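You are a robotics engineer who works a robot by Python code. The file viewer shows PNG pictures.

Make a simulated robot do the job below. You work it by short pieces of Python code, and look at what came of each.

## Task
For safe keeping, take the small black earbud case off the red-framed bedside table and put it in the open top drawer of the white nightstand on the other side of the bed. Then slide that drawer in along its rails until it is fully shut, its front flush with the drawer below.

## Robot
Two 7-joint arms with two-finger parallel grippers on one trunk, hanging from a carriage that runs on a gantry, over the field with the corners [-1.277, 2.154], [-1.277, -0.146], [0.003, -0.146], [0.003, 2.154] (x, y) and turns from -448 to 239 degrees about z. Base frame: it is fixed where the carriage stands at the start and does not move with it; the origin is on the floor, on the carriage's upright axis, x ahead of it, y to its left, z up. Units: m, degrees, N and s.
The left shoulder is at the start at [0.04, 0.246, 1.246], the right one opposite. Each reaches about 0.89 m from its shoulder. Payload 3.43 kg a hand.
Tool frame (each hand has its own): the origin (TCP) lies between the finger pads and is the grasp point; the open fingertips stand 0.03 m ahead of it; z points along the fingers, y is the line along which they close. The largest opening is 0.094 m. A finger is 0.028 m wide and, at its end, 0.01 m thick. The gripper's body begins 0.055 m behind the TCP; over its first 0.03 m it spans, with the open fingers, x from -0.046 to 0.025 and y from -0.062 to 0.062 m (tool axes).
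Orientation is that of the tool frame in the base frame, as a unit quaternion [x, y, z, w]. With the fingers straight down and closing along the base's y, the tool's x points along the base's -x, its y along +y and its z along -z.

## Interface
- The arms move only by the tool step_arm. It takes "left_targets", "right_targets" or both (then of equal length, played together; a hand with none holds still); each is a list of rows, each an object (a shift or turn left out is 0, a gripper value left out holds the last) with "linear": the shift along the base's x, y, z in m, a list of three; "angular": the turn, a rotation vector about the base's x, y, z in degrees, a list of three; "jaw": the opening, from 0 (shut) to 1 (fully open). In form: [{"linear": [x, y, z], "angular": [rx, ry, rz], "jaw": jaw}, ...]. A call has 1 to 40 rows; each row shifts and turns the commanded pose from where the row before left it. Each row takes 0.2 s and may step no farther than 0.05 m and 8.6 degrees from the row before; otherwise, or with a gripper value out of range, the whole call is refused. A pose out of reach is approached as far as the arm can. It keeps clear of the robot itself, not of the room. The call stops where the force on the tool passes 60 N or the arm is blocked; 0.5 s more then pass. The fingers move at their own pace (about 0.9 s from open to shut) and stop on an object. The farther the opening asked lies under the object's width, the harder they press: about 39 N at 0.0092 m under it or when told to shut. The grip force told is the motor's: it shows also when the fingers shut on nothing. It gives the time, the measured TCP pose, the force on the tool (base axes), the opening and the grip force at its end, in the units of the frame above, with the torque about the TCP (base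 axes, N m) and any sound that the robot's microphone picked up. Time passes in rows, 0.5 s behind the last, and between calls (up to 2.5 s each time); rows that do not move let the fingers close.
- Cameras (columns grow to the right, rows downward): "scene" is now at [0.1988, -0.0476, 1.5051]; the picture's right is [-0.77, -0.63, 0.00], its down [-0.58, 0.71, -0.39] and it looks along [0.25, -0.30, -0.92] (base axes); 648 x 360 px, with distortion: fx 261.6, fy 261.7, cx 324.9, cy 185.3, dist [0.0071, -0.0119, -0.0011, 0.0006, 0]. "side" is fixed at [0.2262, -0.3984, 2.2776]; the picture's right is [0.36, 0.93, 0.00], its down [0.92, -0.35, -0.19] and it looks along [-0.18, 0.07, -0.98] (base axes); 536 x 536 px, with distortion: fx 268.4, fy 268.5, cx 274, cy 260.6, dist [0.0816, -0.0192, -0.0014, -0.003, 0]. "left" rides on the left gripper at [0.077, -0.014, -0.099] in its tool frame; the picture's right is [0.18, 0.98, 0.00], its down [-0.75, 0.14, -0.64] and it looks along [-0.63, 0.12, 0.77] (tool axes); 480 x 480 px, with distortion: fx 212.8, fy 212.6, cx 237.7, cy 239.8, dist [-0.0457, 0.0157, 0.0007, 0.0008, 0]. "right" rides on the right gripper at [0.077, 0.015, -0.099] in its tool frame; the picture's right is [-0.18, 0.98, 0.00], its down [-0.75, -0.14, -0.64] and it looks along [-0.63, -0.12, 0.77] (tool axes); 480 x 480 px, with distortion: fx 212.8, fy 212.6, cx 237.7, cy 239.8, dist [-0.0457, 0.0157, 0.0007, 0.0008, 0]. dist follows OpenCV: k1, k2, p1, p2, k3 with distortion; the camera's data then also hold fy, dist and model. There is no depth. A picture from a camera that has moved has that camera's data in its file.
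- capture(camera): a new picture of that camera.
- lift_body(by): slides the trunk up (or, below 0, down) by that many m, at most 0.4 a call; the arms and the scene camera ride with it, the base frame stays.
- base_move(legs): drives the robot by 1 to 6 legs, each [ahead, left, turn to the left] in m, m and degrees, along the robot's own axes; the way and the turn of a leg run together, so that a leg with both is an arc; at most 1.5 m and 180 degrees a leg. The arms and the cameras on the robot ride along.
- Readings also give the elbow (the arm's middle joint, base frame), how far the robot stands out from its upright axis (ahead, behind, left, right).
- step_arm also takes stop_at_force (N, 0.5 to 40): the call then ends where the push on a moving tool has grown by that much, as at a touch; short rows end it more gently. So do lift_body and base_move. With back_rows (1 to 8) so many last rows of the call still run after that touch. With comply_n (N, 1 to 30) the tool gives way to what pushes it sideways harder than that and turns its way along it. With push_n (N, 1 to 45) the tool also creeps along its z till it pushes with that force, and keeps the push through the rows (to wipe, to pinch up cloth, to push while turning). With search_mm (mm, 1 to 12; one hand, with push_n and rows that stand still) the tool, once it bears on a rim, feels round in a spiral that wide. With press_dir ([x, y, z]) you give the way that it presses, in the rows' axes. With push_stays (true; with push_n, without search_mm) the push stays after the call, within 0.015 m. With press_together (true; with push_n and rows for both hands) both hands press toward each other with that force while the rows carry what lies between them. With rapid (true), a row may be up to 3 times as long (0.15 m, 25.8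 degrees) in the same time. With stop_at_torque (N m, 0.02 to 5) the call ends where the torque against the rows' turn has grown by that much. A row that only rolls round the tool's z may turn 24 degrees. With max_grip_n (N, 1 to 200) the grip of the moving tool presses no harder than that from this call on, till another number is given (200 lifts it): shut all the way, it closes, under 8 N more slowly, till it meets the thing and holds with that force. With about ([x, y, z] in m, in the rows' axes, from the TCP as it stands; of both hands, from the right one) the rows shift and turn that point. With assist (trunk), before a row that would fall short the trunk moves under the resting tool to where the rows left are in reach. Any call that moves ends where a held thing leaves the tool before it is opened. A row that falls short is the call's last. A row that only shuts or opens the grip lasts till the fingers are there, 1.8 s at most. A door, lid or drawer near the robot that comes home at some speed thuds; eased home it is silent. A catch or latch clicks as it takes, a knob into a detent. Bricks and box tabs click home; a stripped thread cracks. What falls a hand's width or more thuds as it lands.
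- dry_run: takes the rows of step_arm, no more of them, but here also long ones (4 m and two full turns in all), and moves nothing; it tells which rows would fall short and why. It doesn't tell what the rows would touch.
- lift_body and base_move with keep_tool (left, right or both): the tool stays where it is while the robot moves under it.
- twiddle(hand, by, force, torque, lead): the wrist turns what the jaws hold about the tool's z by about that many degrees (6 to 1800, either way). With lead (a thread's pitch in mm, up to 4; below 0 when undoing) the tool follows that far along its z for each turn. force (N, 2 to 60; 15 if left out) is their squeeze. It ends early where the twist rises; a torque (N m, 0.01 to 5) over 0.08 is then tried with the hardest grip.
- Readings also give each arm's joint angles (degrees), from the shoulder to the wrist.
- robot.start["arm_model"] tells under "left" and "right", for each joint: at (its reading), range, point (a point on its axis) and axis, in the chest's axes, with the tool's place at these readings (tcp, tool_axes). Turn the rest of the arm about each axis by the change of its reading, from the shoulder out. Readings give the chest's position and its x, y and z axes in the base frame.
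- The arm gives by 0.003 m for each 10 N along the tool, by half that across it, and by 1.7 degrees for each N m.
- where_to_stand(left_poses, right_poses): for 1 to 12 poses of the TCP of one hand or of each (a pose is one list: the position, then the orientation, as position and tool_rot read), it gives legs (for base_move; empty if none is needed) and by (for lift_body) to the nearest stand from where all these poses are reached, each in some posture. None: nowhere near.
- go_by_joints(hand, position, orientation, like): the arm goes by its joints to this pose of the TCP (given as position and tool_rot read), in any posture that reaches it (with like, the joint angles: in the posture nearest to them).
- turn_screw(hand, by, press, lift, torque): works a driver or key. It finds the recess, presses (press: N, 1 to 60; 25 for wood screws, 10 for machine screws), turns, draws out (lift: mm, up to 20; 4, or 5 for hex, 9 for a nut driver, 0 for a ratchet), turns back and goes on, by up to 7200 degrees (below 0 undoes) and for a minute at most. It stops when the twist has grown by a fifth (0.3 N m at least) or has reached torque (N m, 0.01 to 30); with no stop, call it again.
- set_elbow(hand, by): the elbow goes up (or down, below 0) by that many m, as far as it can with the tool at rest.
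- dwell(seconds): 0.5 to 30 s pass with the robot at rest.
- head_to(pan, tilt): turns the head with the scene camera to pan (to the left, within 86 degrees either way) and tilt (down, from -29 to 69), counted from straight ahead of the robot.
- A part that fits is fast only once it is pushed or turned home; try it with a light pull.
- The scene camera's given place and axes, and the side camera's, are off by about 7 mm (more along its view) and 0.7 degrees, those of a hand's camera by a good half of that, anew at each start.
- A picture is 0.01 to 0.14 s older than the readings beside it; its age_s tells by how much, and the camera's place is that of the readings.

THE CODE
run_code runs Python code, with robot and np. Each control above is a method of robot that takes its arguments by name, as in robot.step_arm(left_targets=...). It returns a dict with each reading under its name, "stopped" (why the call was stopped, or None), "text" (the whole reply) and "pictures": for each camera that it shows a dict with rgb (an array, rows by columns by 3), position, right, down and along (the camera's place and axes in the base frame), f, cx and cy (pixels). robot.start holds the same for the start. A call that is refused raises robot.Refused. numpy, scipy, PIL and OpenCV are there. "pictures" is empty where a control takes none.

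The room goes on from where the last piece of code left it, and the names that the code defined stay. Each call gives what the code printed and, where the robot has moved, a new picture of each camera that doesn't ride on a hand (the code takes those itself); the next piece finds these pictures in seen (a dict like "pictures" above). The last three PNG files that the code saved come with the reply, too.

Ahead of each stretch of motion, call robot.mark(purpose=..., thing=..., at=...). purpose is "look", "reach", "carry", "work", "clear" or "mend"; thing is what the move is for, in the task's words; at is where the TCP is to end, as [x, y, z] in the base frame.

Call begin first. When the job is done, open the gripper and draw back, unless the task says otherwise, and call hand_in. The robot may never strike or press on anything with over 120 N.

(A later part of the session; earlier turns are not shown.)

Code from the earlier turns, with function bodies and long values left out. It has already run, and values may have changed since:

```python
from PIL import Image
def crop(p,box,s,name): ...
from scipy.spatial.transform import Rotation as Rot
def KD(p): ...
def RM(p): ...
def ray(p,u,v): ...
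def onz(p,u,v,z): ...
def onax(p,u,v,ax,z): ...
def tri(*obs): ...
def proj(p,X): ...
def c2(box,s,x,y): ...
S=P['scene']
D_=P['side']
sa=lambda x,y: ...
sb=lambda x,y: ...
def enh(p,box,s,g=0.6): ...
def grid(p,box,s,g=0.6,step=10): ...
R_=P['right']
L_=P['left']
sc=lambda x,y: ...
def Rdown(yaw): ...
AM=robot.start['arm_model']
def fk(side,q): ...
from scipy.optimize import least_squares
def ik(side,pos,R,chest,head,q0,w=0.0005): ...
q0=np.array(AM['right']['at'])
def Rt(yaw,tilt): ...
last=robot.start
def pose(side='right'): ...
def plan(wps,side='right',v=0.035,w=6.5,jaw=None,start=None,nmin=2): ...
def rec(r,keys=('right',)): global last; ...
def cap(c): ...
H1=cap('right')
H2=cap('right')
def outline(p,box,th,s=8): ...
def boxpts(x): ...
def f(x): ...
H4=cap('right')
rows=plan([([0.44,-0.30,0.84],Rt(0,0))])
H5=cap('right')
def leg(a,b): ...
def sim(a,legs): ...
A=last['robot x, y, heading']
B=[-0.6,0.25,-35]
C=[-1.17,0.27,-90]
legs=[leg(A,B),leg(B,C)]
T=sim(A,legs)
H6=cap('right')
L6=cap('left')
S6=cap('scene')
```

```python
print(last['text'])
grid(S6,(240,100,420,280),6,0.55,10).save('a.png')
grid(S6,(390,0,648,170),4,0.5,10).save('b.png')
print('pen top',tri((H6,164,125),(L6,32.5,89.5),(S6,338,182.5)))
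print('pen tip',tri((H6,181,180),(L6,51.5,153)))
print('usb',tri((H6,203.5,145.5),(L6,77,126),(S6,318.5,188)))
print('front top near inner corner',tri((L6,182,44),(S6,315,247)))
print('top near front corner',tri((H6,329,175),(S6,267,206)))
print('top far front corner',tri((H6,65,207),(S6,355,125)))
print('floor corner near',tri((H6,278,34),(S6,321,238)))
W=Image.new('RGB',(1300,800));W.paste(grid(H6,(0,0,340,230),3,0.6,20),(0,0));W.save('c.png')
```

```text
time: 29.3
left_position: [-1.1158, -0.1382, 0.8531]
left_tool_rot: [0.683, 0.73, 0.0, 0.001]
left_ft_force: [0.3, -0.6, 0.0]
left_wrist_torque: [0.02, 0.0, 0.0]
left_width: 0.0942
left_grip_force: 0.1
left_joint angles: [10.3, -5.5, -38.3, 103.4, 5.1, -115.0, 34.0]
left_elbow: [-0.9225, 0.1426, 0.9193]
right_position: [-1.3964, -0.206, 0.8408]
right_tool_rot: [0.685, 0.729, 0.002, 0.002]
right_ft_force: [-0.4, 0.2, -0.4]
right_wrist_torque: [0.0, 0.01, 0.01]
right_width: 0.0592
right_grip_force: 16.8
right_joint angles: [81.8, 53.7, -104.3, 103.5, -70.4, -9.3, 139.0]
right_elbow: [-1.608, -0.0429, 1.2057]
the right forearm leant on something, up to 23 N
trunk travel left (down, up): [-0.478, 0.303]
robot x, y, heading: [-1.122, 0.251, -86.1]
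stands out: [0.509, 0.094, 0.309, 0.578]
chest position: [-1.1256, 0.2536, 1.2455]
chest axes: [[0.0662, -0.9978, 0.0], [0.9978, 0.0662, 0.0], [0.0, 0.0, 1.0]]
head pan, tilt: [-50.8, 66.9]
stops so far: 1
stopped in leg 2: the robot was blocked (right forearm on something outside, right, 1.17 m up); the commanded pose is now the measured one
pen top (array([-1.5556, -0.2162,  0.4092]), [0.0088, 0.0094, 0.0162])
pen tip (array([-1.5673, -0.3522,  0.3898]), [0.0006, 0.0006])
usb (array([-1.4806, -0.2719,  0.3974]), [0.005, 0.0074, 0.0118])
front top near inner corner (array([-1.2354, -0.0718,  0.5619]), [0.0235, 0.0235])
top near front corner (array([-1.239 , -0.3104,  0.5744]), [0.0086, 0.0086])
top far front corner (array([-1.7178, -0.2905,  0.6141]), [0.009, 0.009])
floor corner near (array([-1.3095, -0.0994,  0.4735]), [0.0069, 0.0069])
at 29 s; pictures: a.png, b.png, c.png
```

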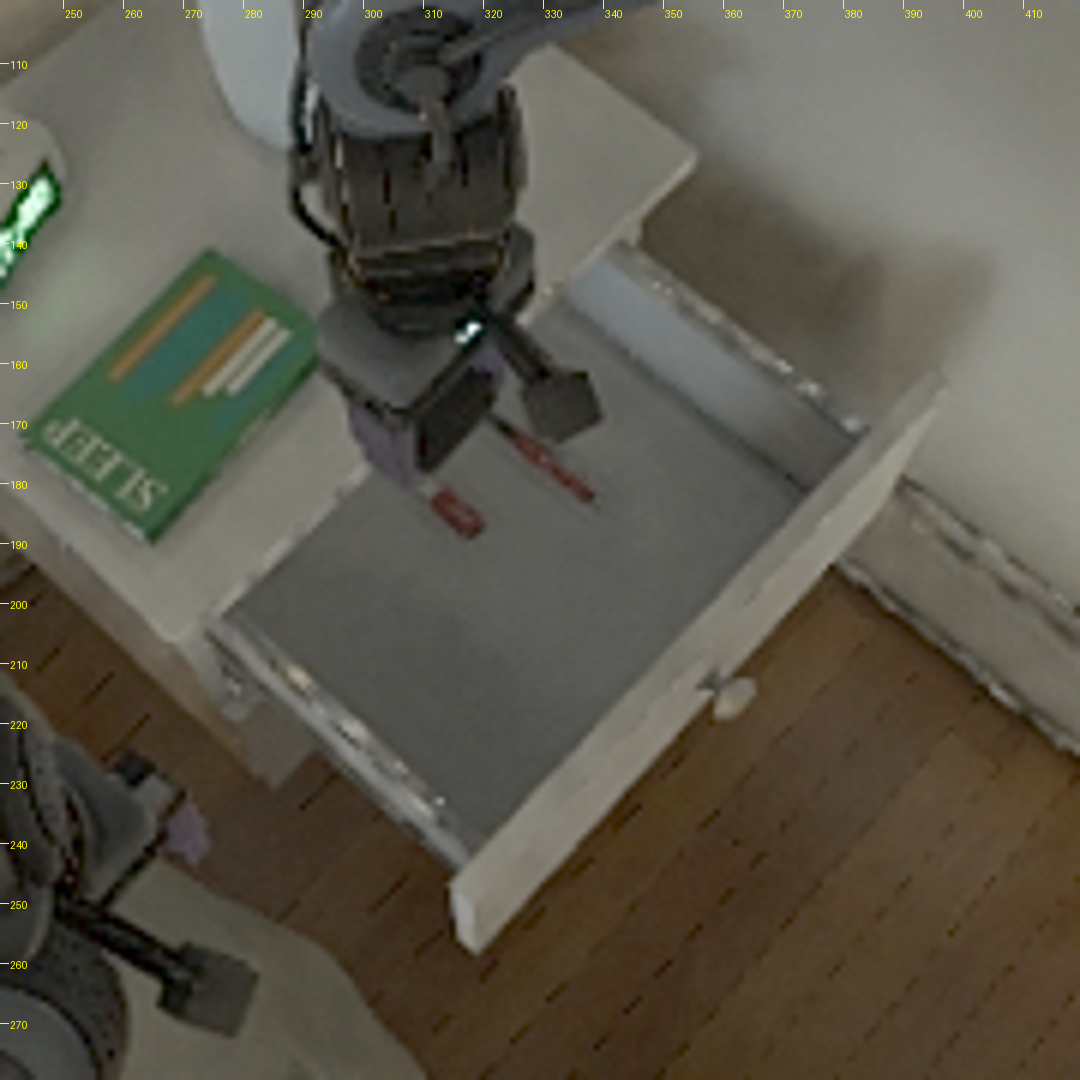

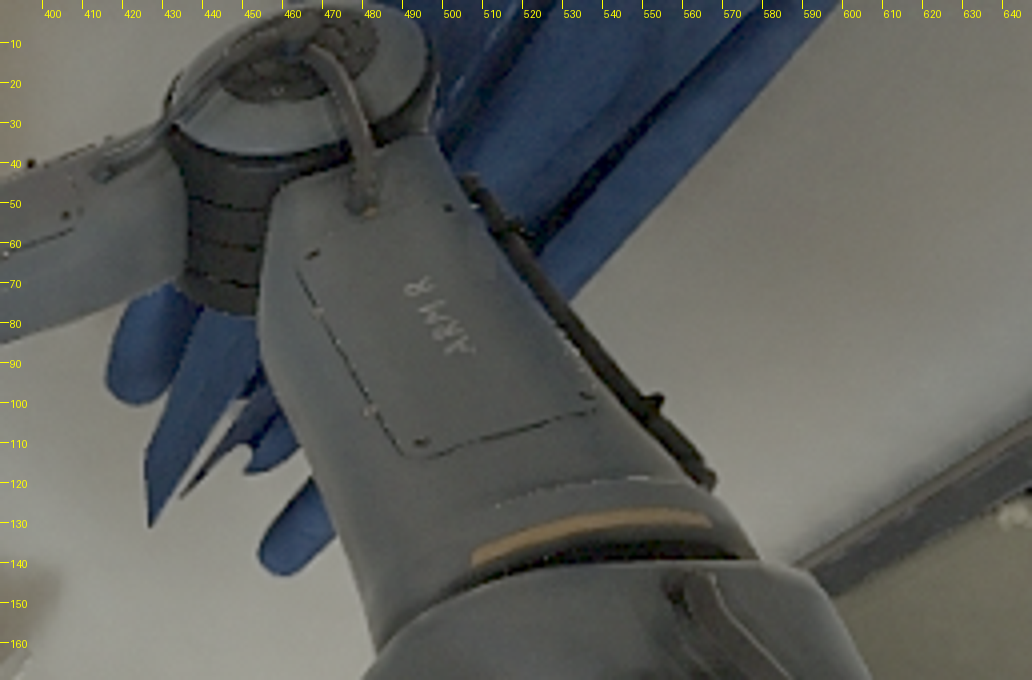

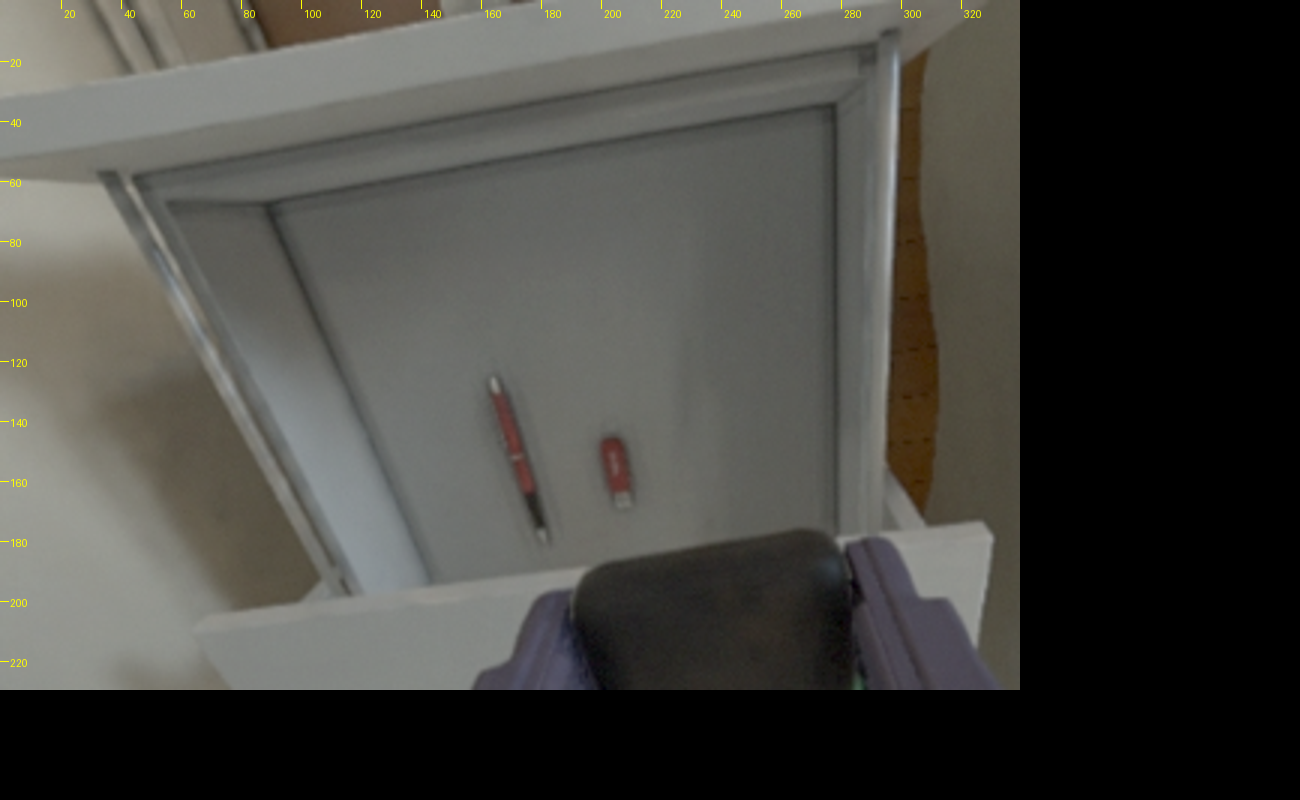

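```python
grid(L6,(0,0,200,260),4,0.6,10).save('a.png')
grid(D_,(140,30,260,140),9,0.5,10).save('b.png')
grid(H6,(200,0,400,280),4,0.6,10).save('c.png')
```

```text
at 29 s; pictures: a.png, b.png, c.png
```

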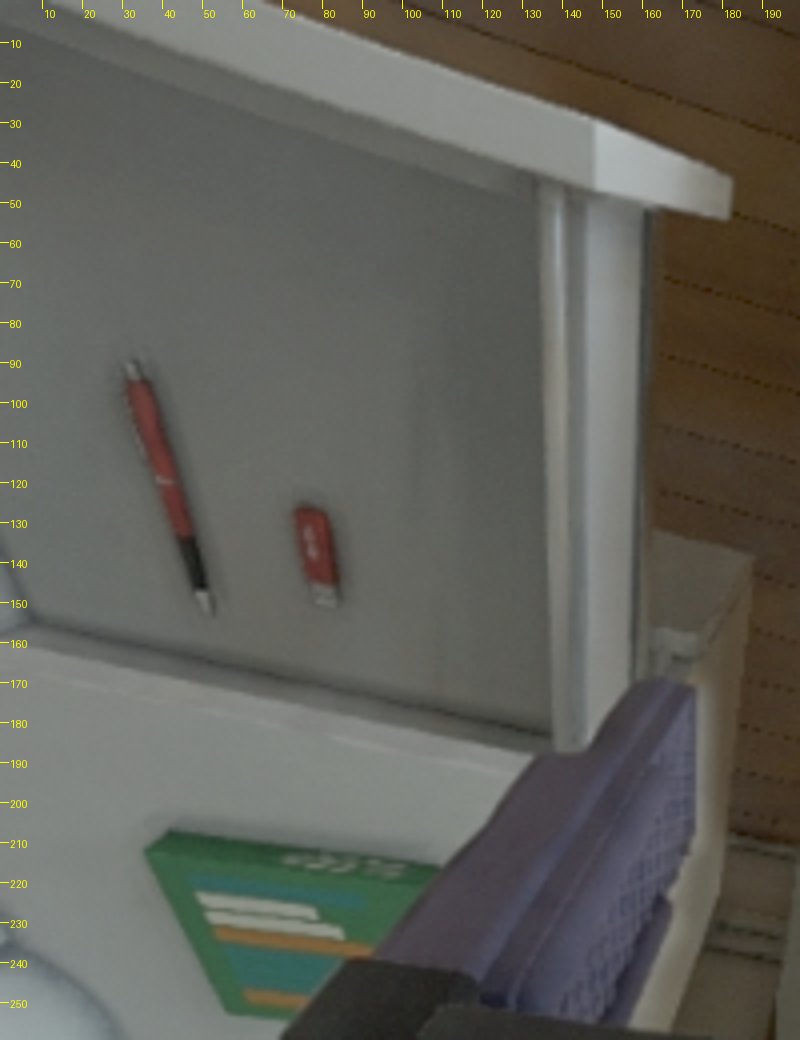

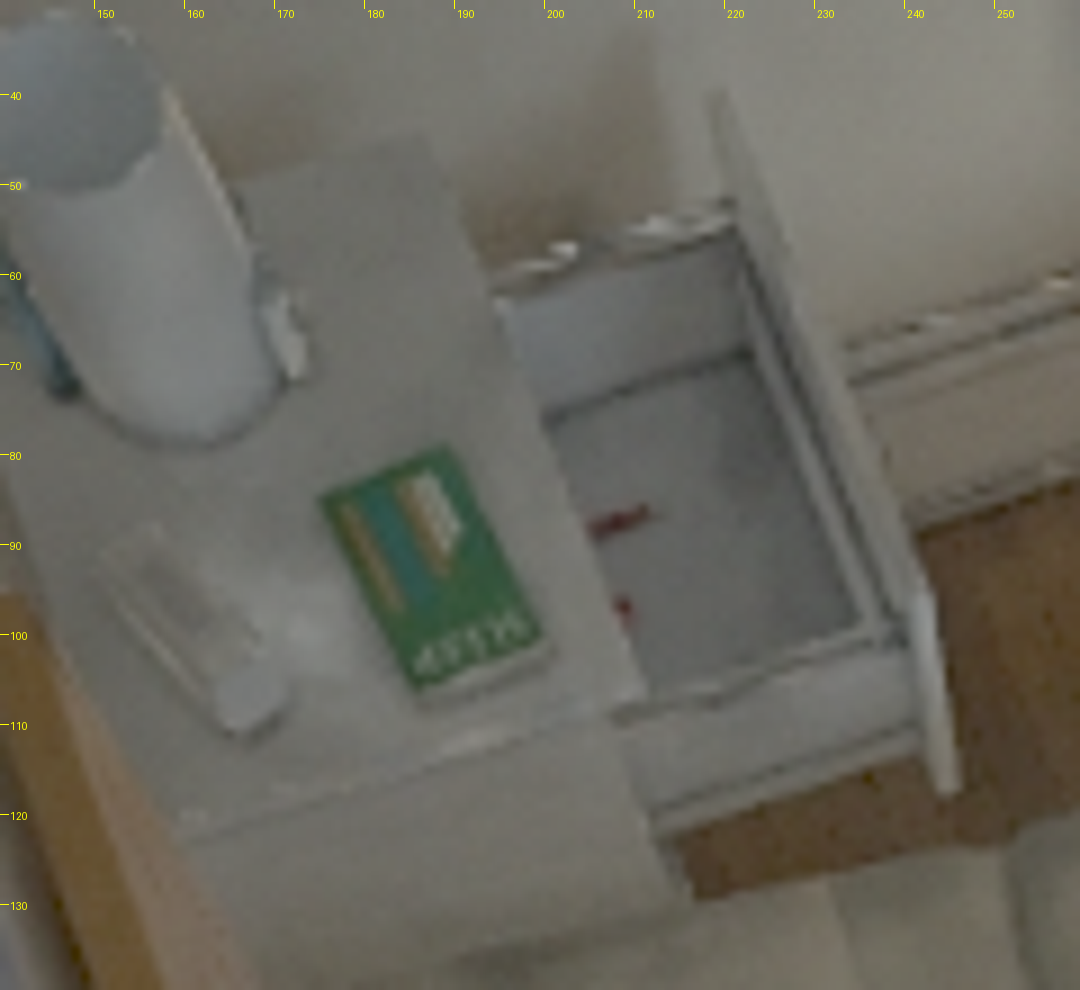

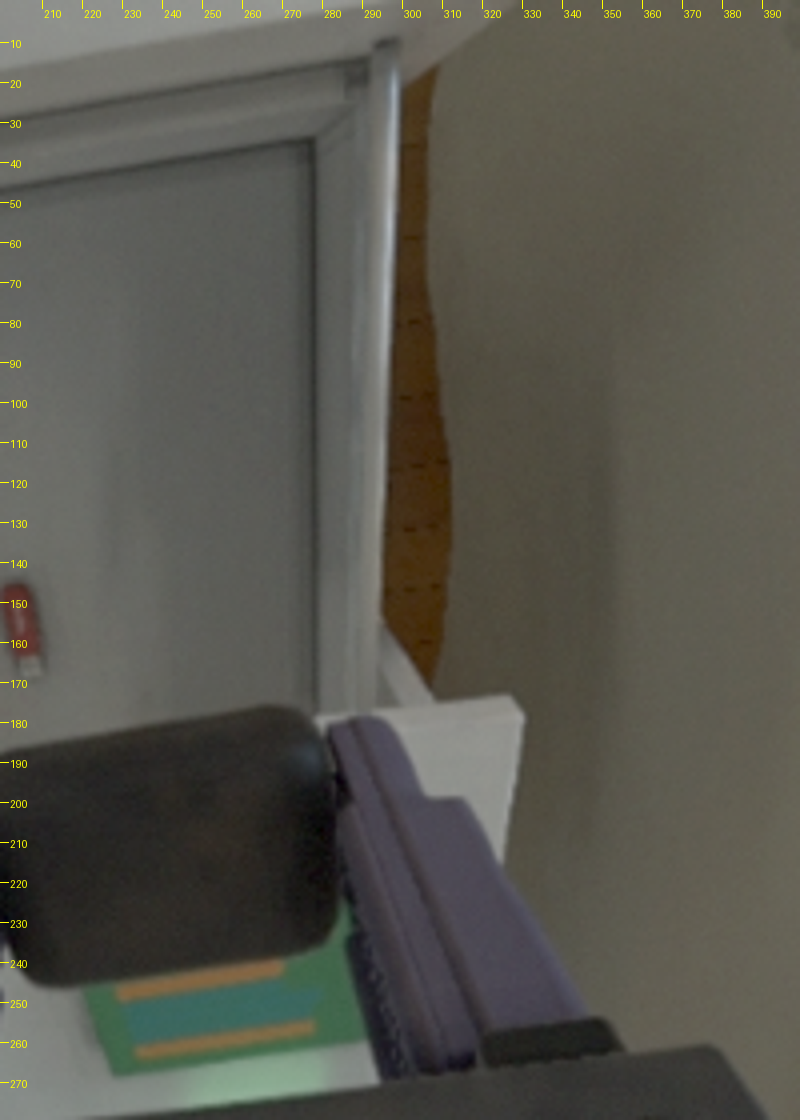

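```python
pics={'S':('scene',S),'D':('side',D_),'R':('right',R_),'L':('left',L_),'H1':('right',H1),'H2':('right',H2),'H6':('right',H6),'L6':('left',L6),'S6':('scene',S6)}
OBS={
'case':{'S':(287.7,150.5),'D':(302,379.8),'R':(244.3,267.2),'L':(48.5,224),'H1':(239.5,135.5),'H2':(239,188)},
'tFF':{'S':sa(92,350)[1:],'D':sb(641,662)[1:],'H1':(276,230.5)},
'tFB':{'S':sa(363,105)[1:],'D':sb(297,815)[1:]},
'tNB':{'D':sb(125,275)[1:],'R':(84,197.5)},
'btn':{'S':sa(372,292)[1:],'D':sb(404,562)[1:],'H1':(186.5,188.5)},
'loop':{'D':sb(648,277)[1:],'R':(297,176.5),'L':(202.5,166.3),'H1':(303.5,101),'H2':(319.5,108)},
'pen_red':{'H6':(165,129.5),'L6':(34,94.5),'S6':(338.3,182.3),'D':(211.7,86.3)},
'pen_tip':{'H6':(181,180),'L6':(51.7,152.7)},
'usb':{'H6':(203.5,145),'L6':(77,126),'S6':(319,188.3)},
'bookBF':{'H6':(228,268),'L6':(56,252.5),'S6':(274.5,141),'D':(175,84.5)},
'bookFF':{'L6':(35.7,212.3),'D':(189,78.8)},
'bookFN':{'S6':(265,188),'D':(199.8,100)},
'topNF':{'H6':(330.3,178),'S6':(268,206),'D':(211.3,107.3)},
'topFF':{'H6':(64.5,209.5),'S6':(355.5,125),'D':(186.7,44)},
'frNTo':{'L6':(148,29.5),'S6':(317.3,248.5),'D':(243,94.8)},
'frNTi':{'L6':(148,47),'S6':(314.5,245.8),'D':(240.7,95.5)},
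'frNBo':{'L6':(182.5,44),'S6':(318.8,258.3),'D':(246.3,117.3)},
'frFTo':{'S6':(397,163),'D':(220,39.3)},
'floorF':{'H6':(89,67),'D':(223,68.7)},
}
cams=['scene','side','left','right'];sig={'scene':(0.007,0.7),'side':(0.007,0.7),'left':(0.004,0.4),'right':(0.003,0.4)}
def adj(p,e):
    R=RM(p);q=dict(p);q['position']=np.array(p['position'])+R@e[:3];R2=R@Rot.from_rotvec(e[3:]).as_matrix();q['right'],q['down'],q['along']=R2.T;return q
def BA():
    names=list(OBS)
    X0=np.array([tri(*[(pics[k][1],*uv) for k,uv in OBS[n].items()])[0] for n in names])
    def f(x):
        E=x[:24].reshape(4,6);X=x[24:].reshape(-1,3);out=[]
        ap={k:adj(p,E[cams.index(c)]) for k,(c,p) in pics.items()}
        for n,Xi in zip(names,X):
            for k,uv in OBS[n].items(): out+=list((proj(ap[k],Xi)[0]-uv)/0.6)
        for c,e in zip(cams,E): out+=list(e[:3]/sig[c][0])+list(np.degrees(e[3:])/sig[c][1])
        return np.array(out)
    r=least_squares(f,np.r_[np.zeros(24),X0.ravel()],loss='soft_l1',x_scale=0.01)
    E=dict(zip(cams,r.x[:24].reshape(4,6)));X=dict(zip(names,r.x[24:].reshape(-1,3)))
    for c in cams: print(c,E[c][:3],np.degrees(E[c][3:]))
    for n in names: print(n,X[n],[round(float(np.linalg.norm(proj(adj(pics[k][1],E[pics[k][0]]),X[n])[0]-uv)),1) for k,uv in OBS[n].items()])
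    return E,X
E,X=BA()
```

```text
scene [ 0.0041  0.0058 -0.0169] [0.1779 0.5059 0.3746]
side [ 0.0008 -0.003   0.0058] [-0.326   0.0416 -0.0312]
left [-0.0008  0.0029  0.0009] [ 0.0833 -0.0062 -0.0063]
right [-0.001   0.0006  0.0013] [ 0.0864  0.0285 -0.176 ]
case [ 0.6448 -0.3812  0.5928] [0.6, 0.1, 0.4, 1.2, 0.3, 0.0]
tFF [ 0.8891 -0.3294  0.5812] [0.5, 0.4, 0.4]
tFB [ 0.8871 -0.677   0.5843] [0.1, 0.1]
tNB [ 0.3904 -0.673   0.5845] [0.2, 0.1]
btn [ 0.7207 -0.5063  0.6147] [0.1, 0.1, 0.0]
loop [ 0.6985 -0.1221  0.0008] [0.7, 0.4, 0.4, 0.5, 0.6]
pen_red [-1.5711 -0.2242  0.3862] [0.3, 0.2, 0.1, 0.4]
pen_tip [-1.5692 -0.3543  0.3876] [0.5, 0.5]
usb [-1.4865 -0.2692  0.3918] [0.1, 0.1, 0.3]
bookBF [-1.4498 -0.475   0.617 ] [0.4, 0.3, 0.3, 0.1]
bookFF [-1.4609 -0.3716  0.614 ] [0.0, 0.2]
bookFN [-1.2844 -0.3529  0.6159] [0.2, 0.4]
topNF [-1.2423 -0.3014  0.5851] [0.2, 1.3, 1.0]
topFF [-1.7455 -0.2977  0.5912] [0.2, 0.6, 0.1]
frNTo [-1.256  -0.0583  0.5795] [0.2, 0.9, 0.2]
frNTi [-1.2573 -0.0755  0.5759] [0.1, 0.2, 0.2]
frNBo [-1.2563 -0.0582  0.3597] [0.1, 0.3, 0.0]
frFTo [-1.7339 -0.0586  0.5652] [0.0, 0.0]
floorF [-1.6883 -0.088   0.3856] [0.0, 0.2]
at 29 s; pictures: none, as the robot has not moved
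```

```python
A6={k:adj(p,E[c]) for k,(c,p) in pics.items()}
print('pillow corner',tri((A6['L6'],277,196),(A6['D'],231,127)),'cushion corner',tri((A6['L6'],447,220),(A6['D'],254,163)))
print('cushion far corner',onz(A6['D'],297,144,0.62),'knob',onax(A6['S6'],362,216,0,-1.495))
for x in (-1.72,-1.78): print('garment',x,[onax(A6['S6'],*uv,0,x).round(2) for uv in [(422,100),(427,131),(458,143),(597,1),(533,75)]])
def jac(side,q):
    p0,T0=fk(side,q);J=np.zeros((6,7))
    for i in range(7):
        d=np.zeros(7);d[i]=0.01;p,T=fk(side,q+d)
        J[:,i]=np.r_[p[7]-p0[7],Rot.from_matrix(T@T0.T).as_rotvec()]/np.radians(0.01)
    return J,p0,T0
def follow(q,rows,head,k=0.0,side='right'):
    q=np.array(q,float);Rh=Rot.from_euler('z',head,degrees=True).inv();rg=np.array(AM[side]['range']);mid=rg.mean(1);half=(rg[:,1]-rg[:,0])/2;out=[]
    for r in rows:
        dx=np.r_[Rh.apply(r.get('linear',[0,0,0])),Rh.apply(np.radians(r.get('angular',[0,0,0])))]/5
        for i in range(5):
            J,_,_=jac(side,q);Jp=np.linalg.pinv(J)
            q=q+np.degrees(Jp@dx)+(np.eye(7)-Jp@J)@(-k*((q-mid)/half)**3)
        out.append(q.copy())
    return np.array(out)
for k in (0,0.5,1,2):
    r1=plan([([0.62,-0.378,0.92],Rt(0,0))],start=(np.array([0.319,-0.3356,0.8701]),Rt(0,0)))
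    r2=plan([([0.44,-0.30,0.84],Rt(0,0))],start=(np.array([0.6439,-0.38,0.8364]),Rt(-4,0)))
    print(k,follow(q0,r1,0,k)[-1].round(0),follow([82.6,19.4,-122.9,26.6,-65.4,27.2,109.7],r2,0,k)[-1].round(0))
print('actual [93.8 32.6 -114.5 51.7 -74.1 16.3 110.7]  [81.8 53.7 -104.3 103.4 -70.4 -9.3 139.0]')
```

```text
pillow corner (array([-1.0239, -0.2246,  0.6198]), [0.0009, 0.0009]) cushion corner (array([-0.7148, -0.1767,  0.6444]), [0.0021, 0.0021])
cushion far corner [-0.7529  0.1458  0.62  ] knob [-1.495  -0.0306  0.4607]
garment -1.72 [array([-1.72, -0.08,  0.93]), array([-1.72, -0.02,  0.84]), array([-1.72,  0.07,  0.87]), array([-1.72,  0.09,  1.28]), array([-1.72,  0.09,  1.14])]
garment -1.78 [array([-1.78, -0.09,  0.87]), array([-1.78, -0.03,  0.77]), array([-1.78,  0.07,  0.8 ]), array([-1.78,  0.09,  1.25]), array([-1.78,  0.1 ,  1.1 ])]
0 [ 79.  33. -75.  43. -90. -13.  99.] [  86.   53. -109.  105.  -68.   -9.  141.]
0.5 [ 81.  34. -79.  44. -88. -10. 100.] [  84.   54. -106.  105.  -70.  -10.  140.]
1 [ 82.  34. -83.  45. -87.  -7. 100.] [  82.   54. -104.  105.  -71.  -10.  140.]
2 [ 84.  34. -88.  46. -85.  -3. 102.] [  79.   54. -100.  104.  -73.  -11.  139.]
actual [93.8 32.6 -114.5 51.7 -74.1 16.3 110.7]  [81.8 53.7 -104.3 103.4 -70.4 -9.3 139.0]
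at 29 s; pictures: none, as the robot has not moved
```

```python
head=last['robot x, y, heading'][2];ch0=np.array(last['chest position'])
def Rpush(yaw,tilt): return Rot.from_euler('x',-tilt,degrees=True)*Rt(yaw,0)
print(Rpush(-90,50).apply([0,0,1]),Rpush(-90,50).apply([1,0,0]))
def run(seq,k=1.0):
    q=np.array(last['right_joint angles']);ch=np.array(last['chest position']);p,r=pose()
    for st in seq:
        if isinstance(st,float): ch=ch+[0,0,st];p=p+[0,0,st];print('  lift',st,'chest',ch[2]);continue
        rows=plan(st,start=(p,r));Q=follow(q,rows,head,k);q=Q[-1];p=np.array(st[-1][0],float);r=st[-1][1]
        el=np.array([Rot.from_euler('z',head,degrees=True).apply(fk('right',x)[0][3])+ch for x in Q])
        print('  ',p,len(rows),q.round(0),'elbow',el[-1].round(2),'min x',el[:,0].min().round(3))
for yaw,px in ((-90,-1.40),(0,-1.385),(-45,-1.39)):
    print('yaw',yaw)
    run([[([px,-0.195,0.64],Rt(yaw,0))],-0.14,[([px,-0.195,0.416],Rt(yaw,0))],[([px,-0.195,0.52],Rt(yaw,0))],0.12,
     [([-1.42,-0.03,0.64],Rpush(yaw,20)),([-1.43,0.015,0.55],Rpush(yaw,45)),([-1.43,-0.02,0.52],Rpush(yaw,50))],[([-1.43,-0.285,0.52],Rpush(yaw,50))]])
```

```text
[ 0.     -0.766  -0.6428] [-0.      0.6428 -0.766 ]
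yaw -90
   [-1.4   -0.195  0.64 ] 8 [  57.   42. -104.   76.  -49.  -15.  126.] elbow [-1.56 -0.04  1.09] min x -1.606
  lift -0.14 chest 1.1055000000000001
   [-1.4   -0.195  0.416] 5 [  47.   32. -100.   55.  -42.  -12.  116.] elbow [-1.51 -0.03  0.89] min x -1.552
   [-1.4   -0.195  0.52 ] 5 [ 52.  45. -91.  80. -56. -21. 122.] elbow [-1.57 -0.02  0.94] min x -1.571
  lift 0.12 chest 1.2255000000000003
   [-1.43 -0.02  0.52] 12 [   7.   41. -104.   70.   60.  -28.   74.] elbow [-1.57  0.16  0.95] min x -1.664
   [-1.43  -0.285  0.52 ] 10 [ 24.  31. -84.  46.  24. -16.  82.] elbow [-1.51  0.06  0.95] min x -1.568
yaw 0
   [-1.385 -0.195  0.64 ] 16 [  63.   39. -113.   77.  -46.  -12.   42.] elbow [-1.54 -0.06  1.11] min x -1.607
  lift -0.14 chest 1.1055000000000001
   [-1.385 -0.195  0.416] 5 [  52.   29. -110.   56.  -39.   -8.   33.] elbow [-1.49 -0.05  0.9 ] min x -1.537
   [-1.385 -0.195  0.52 ] 5 [  59.   42. -103.   81.  -52.  -17.   39.] elbow [-1.56 -0.05  0.96] min x -1.559
  lift 0.12 chest 1.2255000000000003
   [-1.43 -0.02  0.52] 12 [  13.   40. -114.   70.   62.  -33.  -11.] elbow [-1.56  0.14  0.95] min x -1.659
   [-1.43  -0.285  0.52 ] 10 [ 28.  31. -92.  46.  24. -18.  -2.] elbow [-1.51  0.05  0.95] min x -1.564
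yaw -45
   [-1.39  -0.195  0.64 ] 9 [  61.   40. -111.   77.  -47.  -13.   85.] elbow [-1.55 -0.06  1.1 ] min x -1.606
  lift -0.14 chest 1.1055000000000001
   [-1.39  -0.195  0.416] 5 [  50.   30. -107.   56.  -40.   -9.   76.] elbow [-1.5  -0.04  0.9 ] min x -1.542
   [-1.39  -0.195  0.52 ] 5 [  57.   43. -100.   80.  -53.  -18.   82.] elbow [-1.56 -0.04  0.96] min x -1.563
  lift 0.12 chest 1.2255000000000003
   [-1.43 -0.02  0.52] 12 [  11.   41. -111.   70.   62.  -32.   33.] elbow [-1.56  0.14  0.95] min x -1.661
   [-1.43  -0.285  0.52 ] 10 [ 27.  31. -90.  46.  24. -18.  42.] elbow [-1.51  0.05  0.95] min x -1.565
at 29 s; pictures: none, as the robot has not moved
```

```python
def swivel(q,dz,side='right'):
    q=np.array(q,float);z0=fk(side,q)[0][3,2]
    for i in range(400):
        J,p,_=jac(side,q);n=np.linalg.svd(J)[2][-1]
        g=fk(side,q+n*0.1)[0][3,2]-p[3,2]
        if g*dz<0:n=-n
        q=q+n*0.5
        if abs(fk(side,q)[0][3,2]-z0)>=abs(dz):break
    return q
def run(seq,k=1.0):
    q=np.array(last['right_joint angles']);ch=np.array(last['chest position']);p,r=pose()
    Rh=Rot.from_euler('z',head,degrees=True)
    for st in seq:
        if isinstance(st,float): ch=ch+[0,0,st];p=p+[0,0,st];print('  lift',st,'chest',round(ch[2],3));continue
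        if st[0]=='sw': q=swivel(q,st[1]);print('  sw',q.round(0),(Rh.apply(fk('right',q)[0][3])+ch).round(2));continue
        if st[0]=='base': ch=ch+st[1];p=p+st[1];continue
        rows=plan(st,start=(p,r));Q=follow(q,rows,head,k);q=Q[-1];p=np.array(st[-1][0],float);r=st[-1][1]
        el=np.array([Rh.apply(fk('right',x)[0][3])+ch for x in Q])
        print('  ',p,len(rows),q.round(0),'elbow',el[-1].round(2),'outmost',el[el[:,0].argmin()].round(3))
yaw=-90;px=-1.385
pre=[[([px,-0.2,0.64],Rt(yaw,0))],-0.14,[([px,-0.2,0.416],Rt(yaw,0))]]
def cross(t): return [([-1.37,-0.14,0.61],Rpush(yaw,10)),([-1.37,-0.04,0.62],Rpush(yaw,25)),([-1.39,0.0,0.57],Rpush(yaw,t)),([-1.40,-0.01,0.535],Rpush(yaw,t))]
push=lambda t:[([-1.40,-0.28,0.535],Rpush(yaw,t))]
print('plain');run(pre+[0.15,cross(38),push(38)])
print('swivel');run(pre+[0.15,('sw',-0.05),cross(38),push(38)])
print('swivel first');run(pre[:1]+[('sw',-0.08)]+pre[1:]+[0.15,cross(38),push(38)])
```

```text
plain
   [-1.385 -0.2    0.64 ] 8 [  58.   40. -104.   75.  -50.  -15.  127.] elbow [-1.55 -0.05  1.09] outmost [-1.606 -0.043  1.199]
  lift -0.14 chest 1.106
   [-1.385 -0.2    0.416] 5 [  47.   30. -100.   54.  -43.  -12.  116.] elbow [-1.49 -0.04  0.89] outmost [-1.541 -0.046  0.942]
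  lift 0.15 chest 1.256
   [-1.4   -0.01   0.535] 11 [  19.   42. -115.   77.   45.  -39.   85.] elbow [-1.57  0.11  0.99] outmost [-1.615  0.059  1.065]
   [-1.4   -0.28   0.535] 10 [ 31.  30. -89.  48.   7. -21.  91.] elbow [-1.5   0.03  0.99] outmost [-1.569  0.102  0.998]
swivel
   [-1.385 -0.2    0.64 ] 8 [  58.   40. -104.   75.  -50.  -15.  127.] elbow [-1.55 -0.05  1.09] outmost [-1.606 -0.043  1.199]
  lift -0.14 chest 1.106
   [-1.385 -0.2    0.416] 5 [  47.   30. -100.   54.  -43.  -12.  116.] elbow [-1.49 -0.04  0.89] outmost [-1.541 -0.046  0.942]
  lift 0.15 chest 1.256
  sw [ 29.  28. -56.  51. -49. -34.  87.] [-1.5   0.02  0.99]
   [-1.4   -0.01   0.535] 11 [ -2.  43. -82.  78.  40. -28.  66.] elbow [-1.57  0.19  0.98] outmost [-1.621  0.162  1.03 ]
   [-1.4   -0.28   0.535] 10 [ 22.  28. -67.  48.   6. -19.  71.] elbow [-1.49  0.06  0.97] outmost [-1.574  0.184  0.985]
swivel first
   [-1.385 -0.2    0.64 ] 8 [  58.   40. -104.   75.  -50.  -15.  127.] elbow [-1.55 -0.05  1.09] outmost [-1.606 -0.043  1.199]
  sw [ 30.  37. -55.  71. -64. -38. 104.] [-1.54  0.03  1.01]
  lift -0.14 chest 1.106
   [-1.385 -0.2    0.416] 5 [ 30.  29. -59.  51. -49. -32.  89.] elbow [-1.5   0.02  0.85] outmost [-1.538  0.025  0.866]
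  lift 0.15 chest 1.256
   [-1.4   -0.01   0.535] 11 [ -1.  43. -84.  78.  40. -29.  67.] elbow [-1.58  0.18  0.99] outmost [-1.622  0.156  1.032]
   [-1.4   -0.28   0.535] 10 [ 22.  28. -68.  48.   6. -19.  72.] elbow [-1.49  0.06  0.97] outmost [-1.575  0.179  0.985]
at 29 s; pictures: none, as the robot has not moved
```

```python
robot.mark(purpose='mend',thing='earbud case',at=[-1.326,-0.206,0.84])
rec(robot.base_move(legs=[[0.005,0.07,0]]))
assert last['stopped'] is None
robot.mark(purpose='carry',thing='earbud case',at=[-1.39,-0.208,0.416])
rows=plan([([-1.39,-0.208,0.65],Rt(-90,0))])
print(len(rows),robot.dry_run(right_targets=rows)['text'])
rec(robot.step_arm(right_targets=rows))
H7=cap('right');S7=cap('scene')
grid(H7,(0,0,480,480),2,0.6,20).save('a.png')
grid(S7,(180,60,440,280),4,0.55,10).save('b.png')
```

```text
t 30.8 stopped: None
   left_position [-1.0479, -0.14, 0.8537]
   left_elbow [-0.8527, 0.1423, 0.9179]
   right_position [-1.3274, -0.2067, 0.8409]
   right_tool_rot [0.685, 0.728, 0.002, 0.001]
   right_ft_force [-0.1, -0.1, -0.1]
   right_wrist_torque [0.0, -0.03, 0.02]
   right_width 0.0592
   right_grip_force 17.0
   right_joint angles [81.8, 53.7, -104.3, 103.5, -70.4, -9.3, 139.0]
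   right_elbow [-1.5397, -0.0429, 1.2061]
   trunk travel left (down, up) [-0.478, 0.303]
   robot x, y, heading [-1.0602, 0.2495, -86.1]
   stands out [0.509, 0.094, 0.309, 0.578]
   chest position [-1.0569, 0.2528, 1.245]
   chest axes [[0.0663, -0.9978, 0.0], [0.9978, 0.0663, -0.0003], [0.0003, 0.0, 1.0]]
   head pan, tilt [-50.8, 66.9]
   stops so far 1
8 every row is in reach
t 32.9 stopped: None
   left_position [-1.0469, -0.1404, 0.8535]
   left_elbow [-0.8541, 0.1401, 0.9198]
   right_position [-1.3891, -0.2079, 0.6499]
   right_tool_rot [0.705, 0.709, -0.001, 0.0]
   right_ft_force [-0.5, 0.5, -1.7]
   right_wrist_torque [-0.01, -0.03, -0.03]
   right_width 0.0592
   right_grip_force 17.3
   right_joint angles [62.7, 45.9, -111.0, 74.8, -46.0, -8.4, 122.8]
   right_elbow [-1.5106, -0.0387, 1.1171]
   right joints allow a turn about the tool's z of [60.0, -310.0]
   trunk travel left (down, up) [-0.478, 0.303]
   robot x, y, heading [-1.06, 0.2495, -86.1]
   stands out [0.498, 0.094, 0.309, 0.546]
   chest position [-1.0568, 0.2521, 1.2445]
   chest axes [[0.0663, -0.9978, 0.0], [0.9978, 0.0663, 0.0], [0.0, 0.0, 1.0]]
   head pan, tilt [-50.8, 66.9]
   stops so far 1
at 33 s; pictures: scene, side, a.png, b.png
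```

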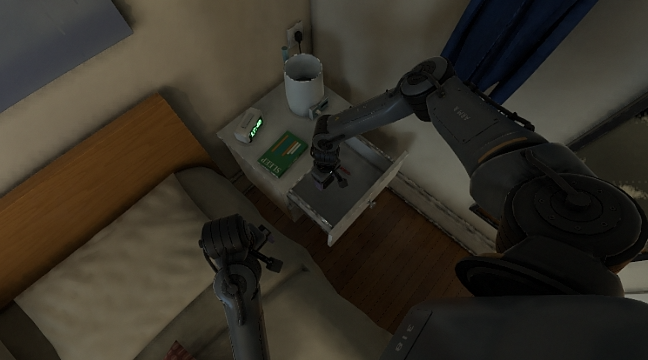

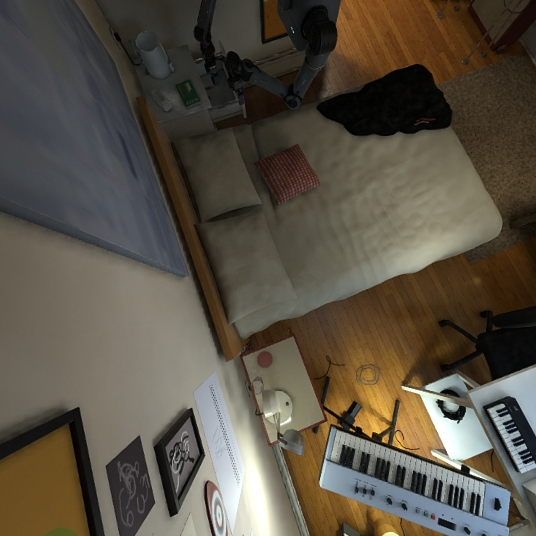

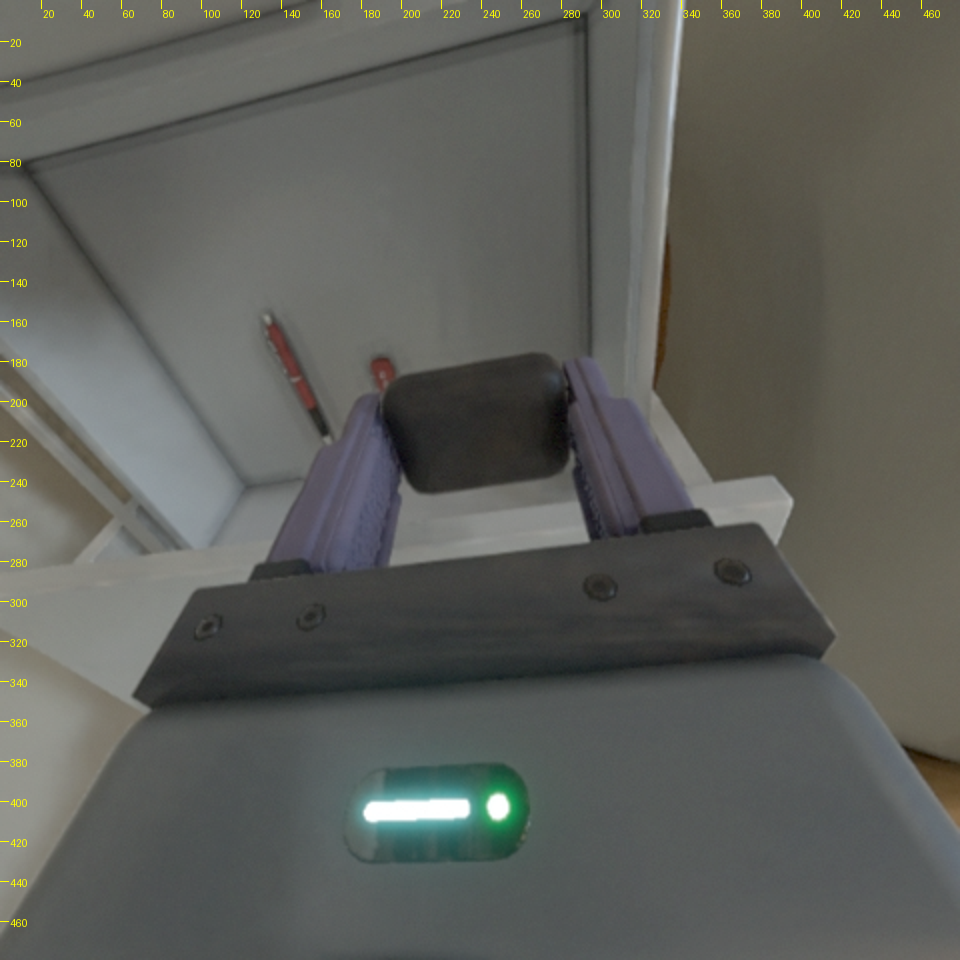

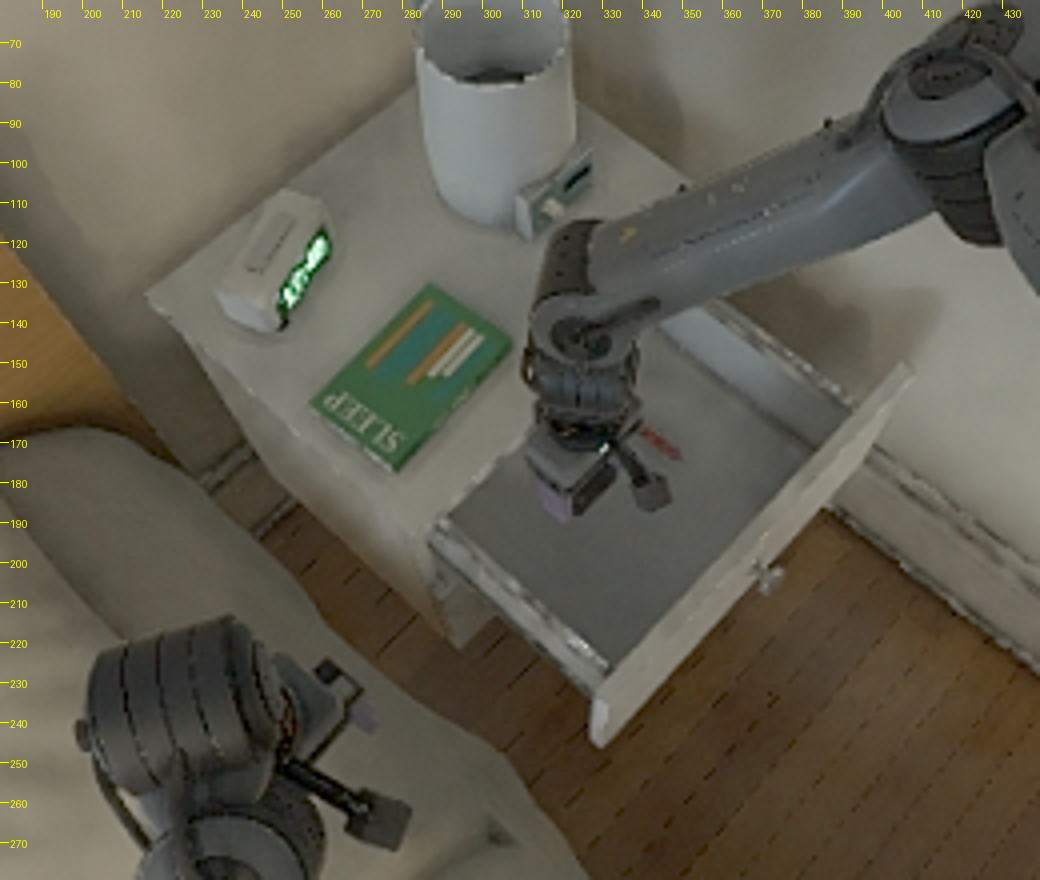

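```python
pics['H7']=('right',H7);pics['S7']=('scene',S7)
OBS['floorF']['H7']=(12,80.5);OBS['floorN']={'H6':(278,34),'H7':(293,8)}
OBS['topNF']['H7']=(396,250.5);OBS['pen_red']['H7']=(135,161.5);OBS['usb']['H7']=(190,178.5)
OBS['topNFb']={'H6':(327.5,173),'H7':(386.5,238)}
OBS['bookBF']['S7']=(287,130.3);OBS['bookFN']['S7']=(278,176);OBS['bookFF']['S7']=(307,144)
OBS['frNBo']['S7']=(330,246);OBS['frFTo']['S7']=(408,152)
E,X=BA()
p,r=pose();ch=np.array(last['chest position']);ax=np.array(last['chest axes'])
print('TCP ahead',(p-ch)@ax[0],'stands out',last['stands out'])
a7=adj(H7,E['right']);a6=adj(H6,E['right'])
print('top edge',[onz(a7,*uv,X['topNF'][2]) for uv in [(200,272),(10,299),(396,250)]])
print('front inner top edge',[onz(a6,*uv,0.572) for uv in [(5,51),(150,22),(250,2)]])
print('inner wall top',[onax(a6,*uv,1,X['floorN'][1]) for uv in [(55,67),(286,25)]])
print('side wall', onax(a7,320,100,2,0.5))
```

```text
scene [ 0.0081  0.0051 -0.0139] [0.2441 0.3369 0.3069]
side [ 0.0015 -0.0032  0.0039] [-0.3188  0.001  -0.0187]
left [-0.0022  0.0027  0.0007] [ 0.0806 -0.0463 -0.2018]
right [-0.0007 -0.0003  0.0006] [-0.1383 -0.0708 -0.2585]
case [ 0.6439 -0.3813  0.595 ] [0.6, 0.2, 0.4, 0.9, 0.8, 0.4]
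tFF [ 0.8881 -0.3303  0.5839] [0.7, 0.4, 0.4]
tFB [ 0.8873 -0.6776  0.5852] [0.0, 0.0]
tNB [ 0.3906 -0.6734  0.5861] [0.1, 0.0]
btn [ 0.7207 -0.5069  0.6162] [0.0, 0.1, 0.1]
loop [ 0.6996 -0.1248  0.003 ] [0.8, 0.5, 0.6, 0.8, 0.6]
pen_red [-1.5713 -0.2249  0.3907] [0.5, 0.3, 0.0, 0.2, 0.2]
pen_tip [-1.5693 -0.3543  0.3916] [0.6, 0.5]
usb [-1.4869 -0.2693  0.3965] [0.1, 0.1, 0.2, 0.2]
bookBF [-1.4503 -0.4747  0.619 ] [0.5, 0.4, 0.1, 0.1, 0.1]
bookFF [-1.4601 -0.3705  0.6175] [0.0, 0.3, 0.2]
bookFN [-1.2852 -0.3527  0.6167] [0.3, 0.6, 0.4]
topNF [-1.2464 -0.2981  0.595 ] [0.6, 0.6, 2.3, 0.3]
topFF [-1.746  -0.2979  0.5929] [0.2, 0.5, 0.2]
frNTo [-1.2586 -0.0589  0.5789] [0.2, 1.0, 0.2]
frNTi [-1.26   -0.0762  0.5751] [0.1, 0.2, 0.2]
frNBo [-1.2596 -0.0589  0.3586] [0.1, 0.3, 0.1, 0.2]
frFTo [-1.7359 -0.0589  0.5667] [0.4, 0.1, 0.5]
floorF [-1.6882 -0.0892  0.3884] [0.1, 0.1, 0.0]
floorN [-1.2986 -0.0869  0.3578] [0.3, 0.2]
topNFb [-1.2476 -0.2955  0.5784] [1.0, 0.4]
TCP ahead 0.43695650999999996 stands out [0.498, 0.094, 0.309, 0.546]
top edge [array([-1.4473, -0.2953,  0.595 ]), array([-1.7079, -0.3047,  0.595 ]), array([-1.2466, -0.2978,  0.595 ])]
front inner top edge [array([-1.6875, -0.0743,  0.572 ]), array([-1.4886, -0.0712,  0.572 ]), array([-1.3645, -0.0699,  0.572 ])]
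inner wall top [array([-1.7051, -0.0869,  0.4664]), array([-1.3061, -0.0869,  0.4854])]
side wall [-1.3012 -0.1717  0.5   ]
at 33 s; pictures: none, as the robot has not moved
```

```python
robot.mark(purpose='carry',thing='earbud case',at=[-1.405,-0.204,0.418])
rec(robot.lift_body(by=-0.15))
assert last['stopped'] is None
rows=plan([([-1.403,-0.204,0.47],Rt(-90,0)),([-1.405,-0.204,0.44],Rt(-90,0))],v=0.02)
print(len(rows),robot.dry_run(right_targets=rows+[{'linear':[0,0,-0.04]}])['text'])
rec(robot.step_arm(right_targets=rows))
assert last['stopped'] is None and np.linalg.norm(last['right_ft_force'])<4
rec(robot.step_arm(right_targets=[{'linear':[0,0,-0.004]}]*4+[{'linear':[0,0,-0.0025]}]*8,stop_at_force=2.5))
H8=cap('right');S8=cap('scene')
grid(H8,(0,0,480,480),2,0.6,20).save('a.png')
grid(S8,(180,40,440,260),4,0.55,10).save('b.png')
```

```text
t 35.2 stopped: None
   left_position [-1.0471, -0.1407, 0.7032]
   left_elbow [-0.854, 0.1416, 0.7693]
   right_position [-1.389, -0.2086, 0.5006]
   right_tool_rot [0.706, 0.708, -0.001, 0.0]
   right_ft_force [-0.9, 0.3, -1.5]
   right_wrist_torque [0.0, -0.02, 0.01]
   right_width 0.0592
   right_grip_force 17.2
   right_joint angles [62.9, 45.8, -111.4, 74.7, -45.7, -8.2, 122.9]
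   right_elbow [-1.5062, -0.0416, 0.9699]
   trunk travel left (down, up) [-0.328, 0.453]
   robot x, y, heading [-1.06, 0.2494, -86.1]
   stands out [0.498, 0.094, 0.309, 0.546]
   chest position [-1.0569, 0.2514, 1.095]
   chest axes [[0.0663, -0.9978, 0.0002], [0.9978, 0.0663, 0.0], [0.0, 0.0002, 1.0]]
   head pan, tilt [-50.8, 66.9]
   stops so far 1
6 every row is in reach
t 36.9 stopped: None
   left_position [-1.0458, -0.1401, 0.7025]
   left_elbow [-0.854, 0.1416, 0.7693]
   right_position [-1.4075, -0.2029, 0.4391]
   right_tool_rot [0.708, 0.706, -0.001, 0.0]
   right_ft_force [-0.1, -0.5, -1.5]
   right_wrist_torque [-0.01, 0.01, 0.0]
   right_width 0.0592
   right_grip_force 17.2
   right_joint angles [55.4, 40.0, -111.3, 60.7, -39.5, -3.9, 118.2]
   right_elbow [-1.4814, -0.0374, 0.9283]
   right joints allow a turn about the tool's z of [330.0, -310.0]
   trunk travel left (down, up) [-0.328, 0.453]
   robot x, y, heading [-1.06, 0.2495, -86.1]
   stands out [0.488, 0.094, 0.309, 0.518]
   chest position [-1.0568, 0.2516, 1.095]
   chest axes [[0.0663, -0.9978, 0.0], [0.9978, 0.0663, 0.0], [0.0, 0.0, 1.0]]
   head pan, tilt [-50.8, 66.9]
   stops so far 1
t 38.5 stopped: stopped in row 6 (right hand): the force on the tool changed by as much as was asked; the commanded pose now lies on the row's line, as far along as the tool got
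   left_position [-1.0459, -0.14, 0.7023]
   left_elbow [-0.854, 0.1416, 0.7693]
   right_position [-1.4057, -0.2028, 0.4236]
   right_tool_rot [0.708, 0.706, -0.002, 0.0]
   right_ft_force [0.0, 0.0, 0.9]
   right_wrist_torque [-0.04, 0.04, -0.05]
   right_width 0.0592
   right_grip_force 17.7
   right_joint angles [53.4, 37.7, -111.1, 56.1, -38.2, -2.5, 117.1]
   right_elbow [-1.4688, -0.0377, 0.9137]
   right joints allow a turn about the tool's z of [330.0, -310.0]
   trunk travel left (down, up) [-0.328, 0.453]
   robot x, y, heading [-1.06, 0.2495, -86.1]
   stands out [0.487, 0.094, 0.309, 0.506]
   chest position [-1.0569, 0.2516, 1.0949]
   chest axes [[0.0663, -0.9978, 0.0], [0.9978, 0.0663, 0.0], [0.0, 0.0, 1.0]]
   head pan, tilt [-50.8, 66.9]
   stops so far 1
   stopped in row 6 (right hand) the force on the tool changed by as much as was asked; the commanded pose now lies on the row's line, as far along as the tool got
at 39 s; pictures: scene, side, a.png, b.png
```

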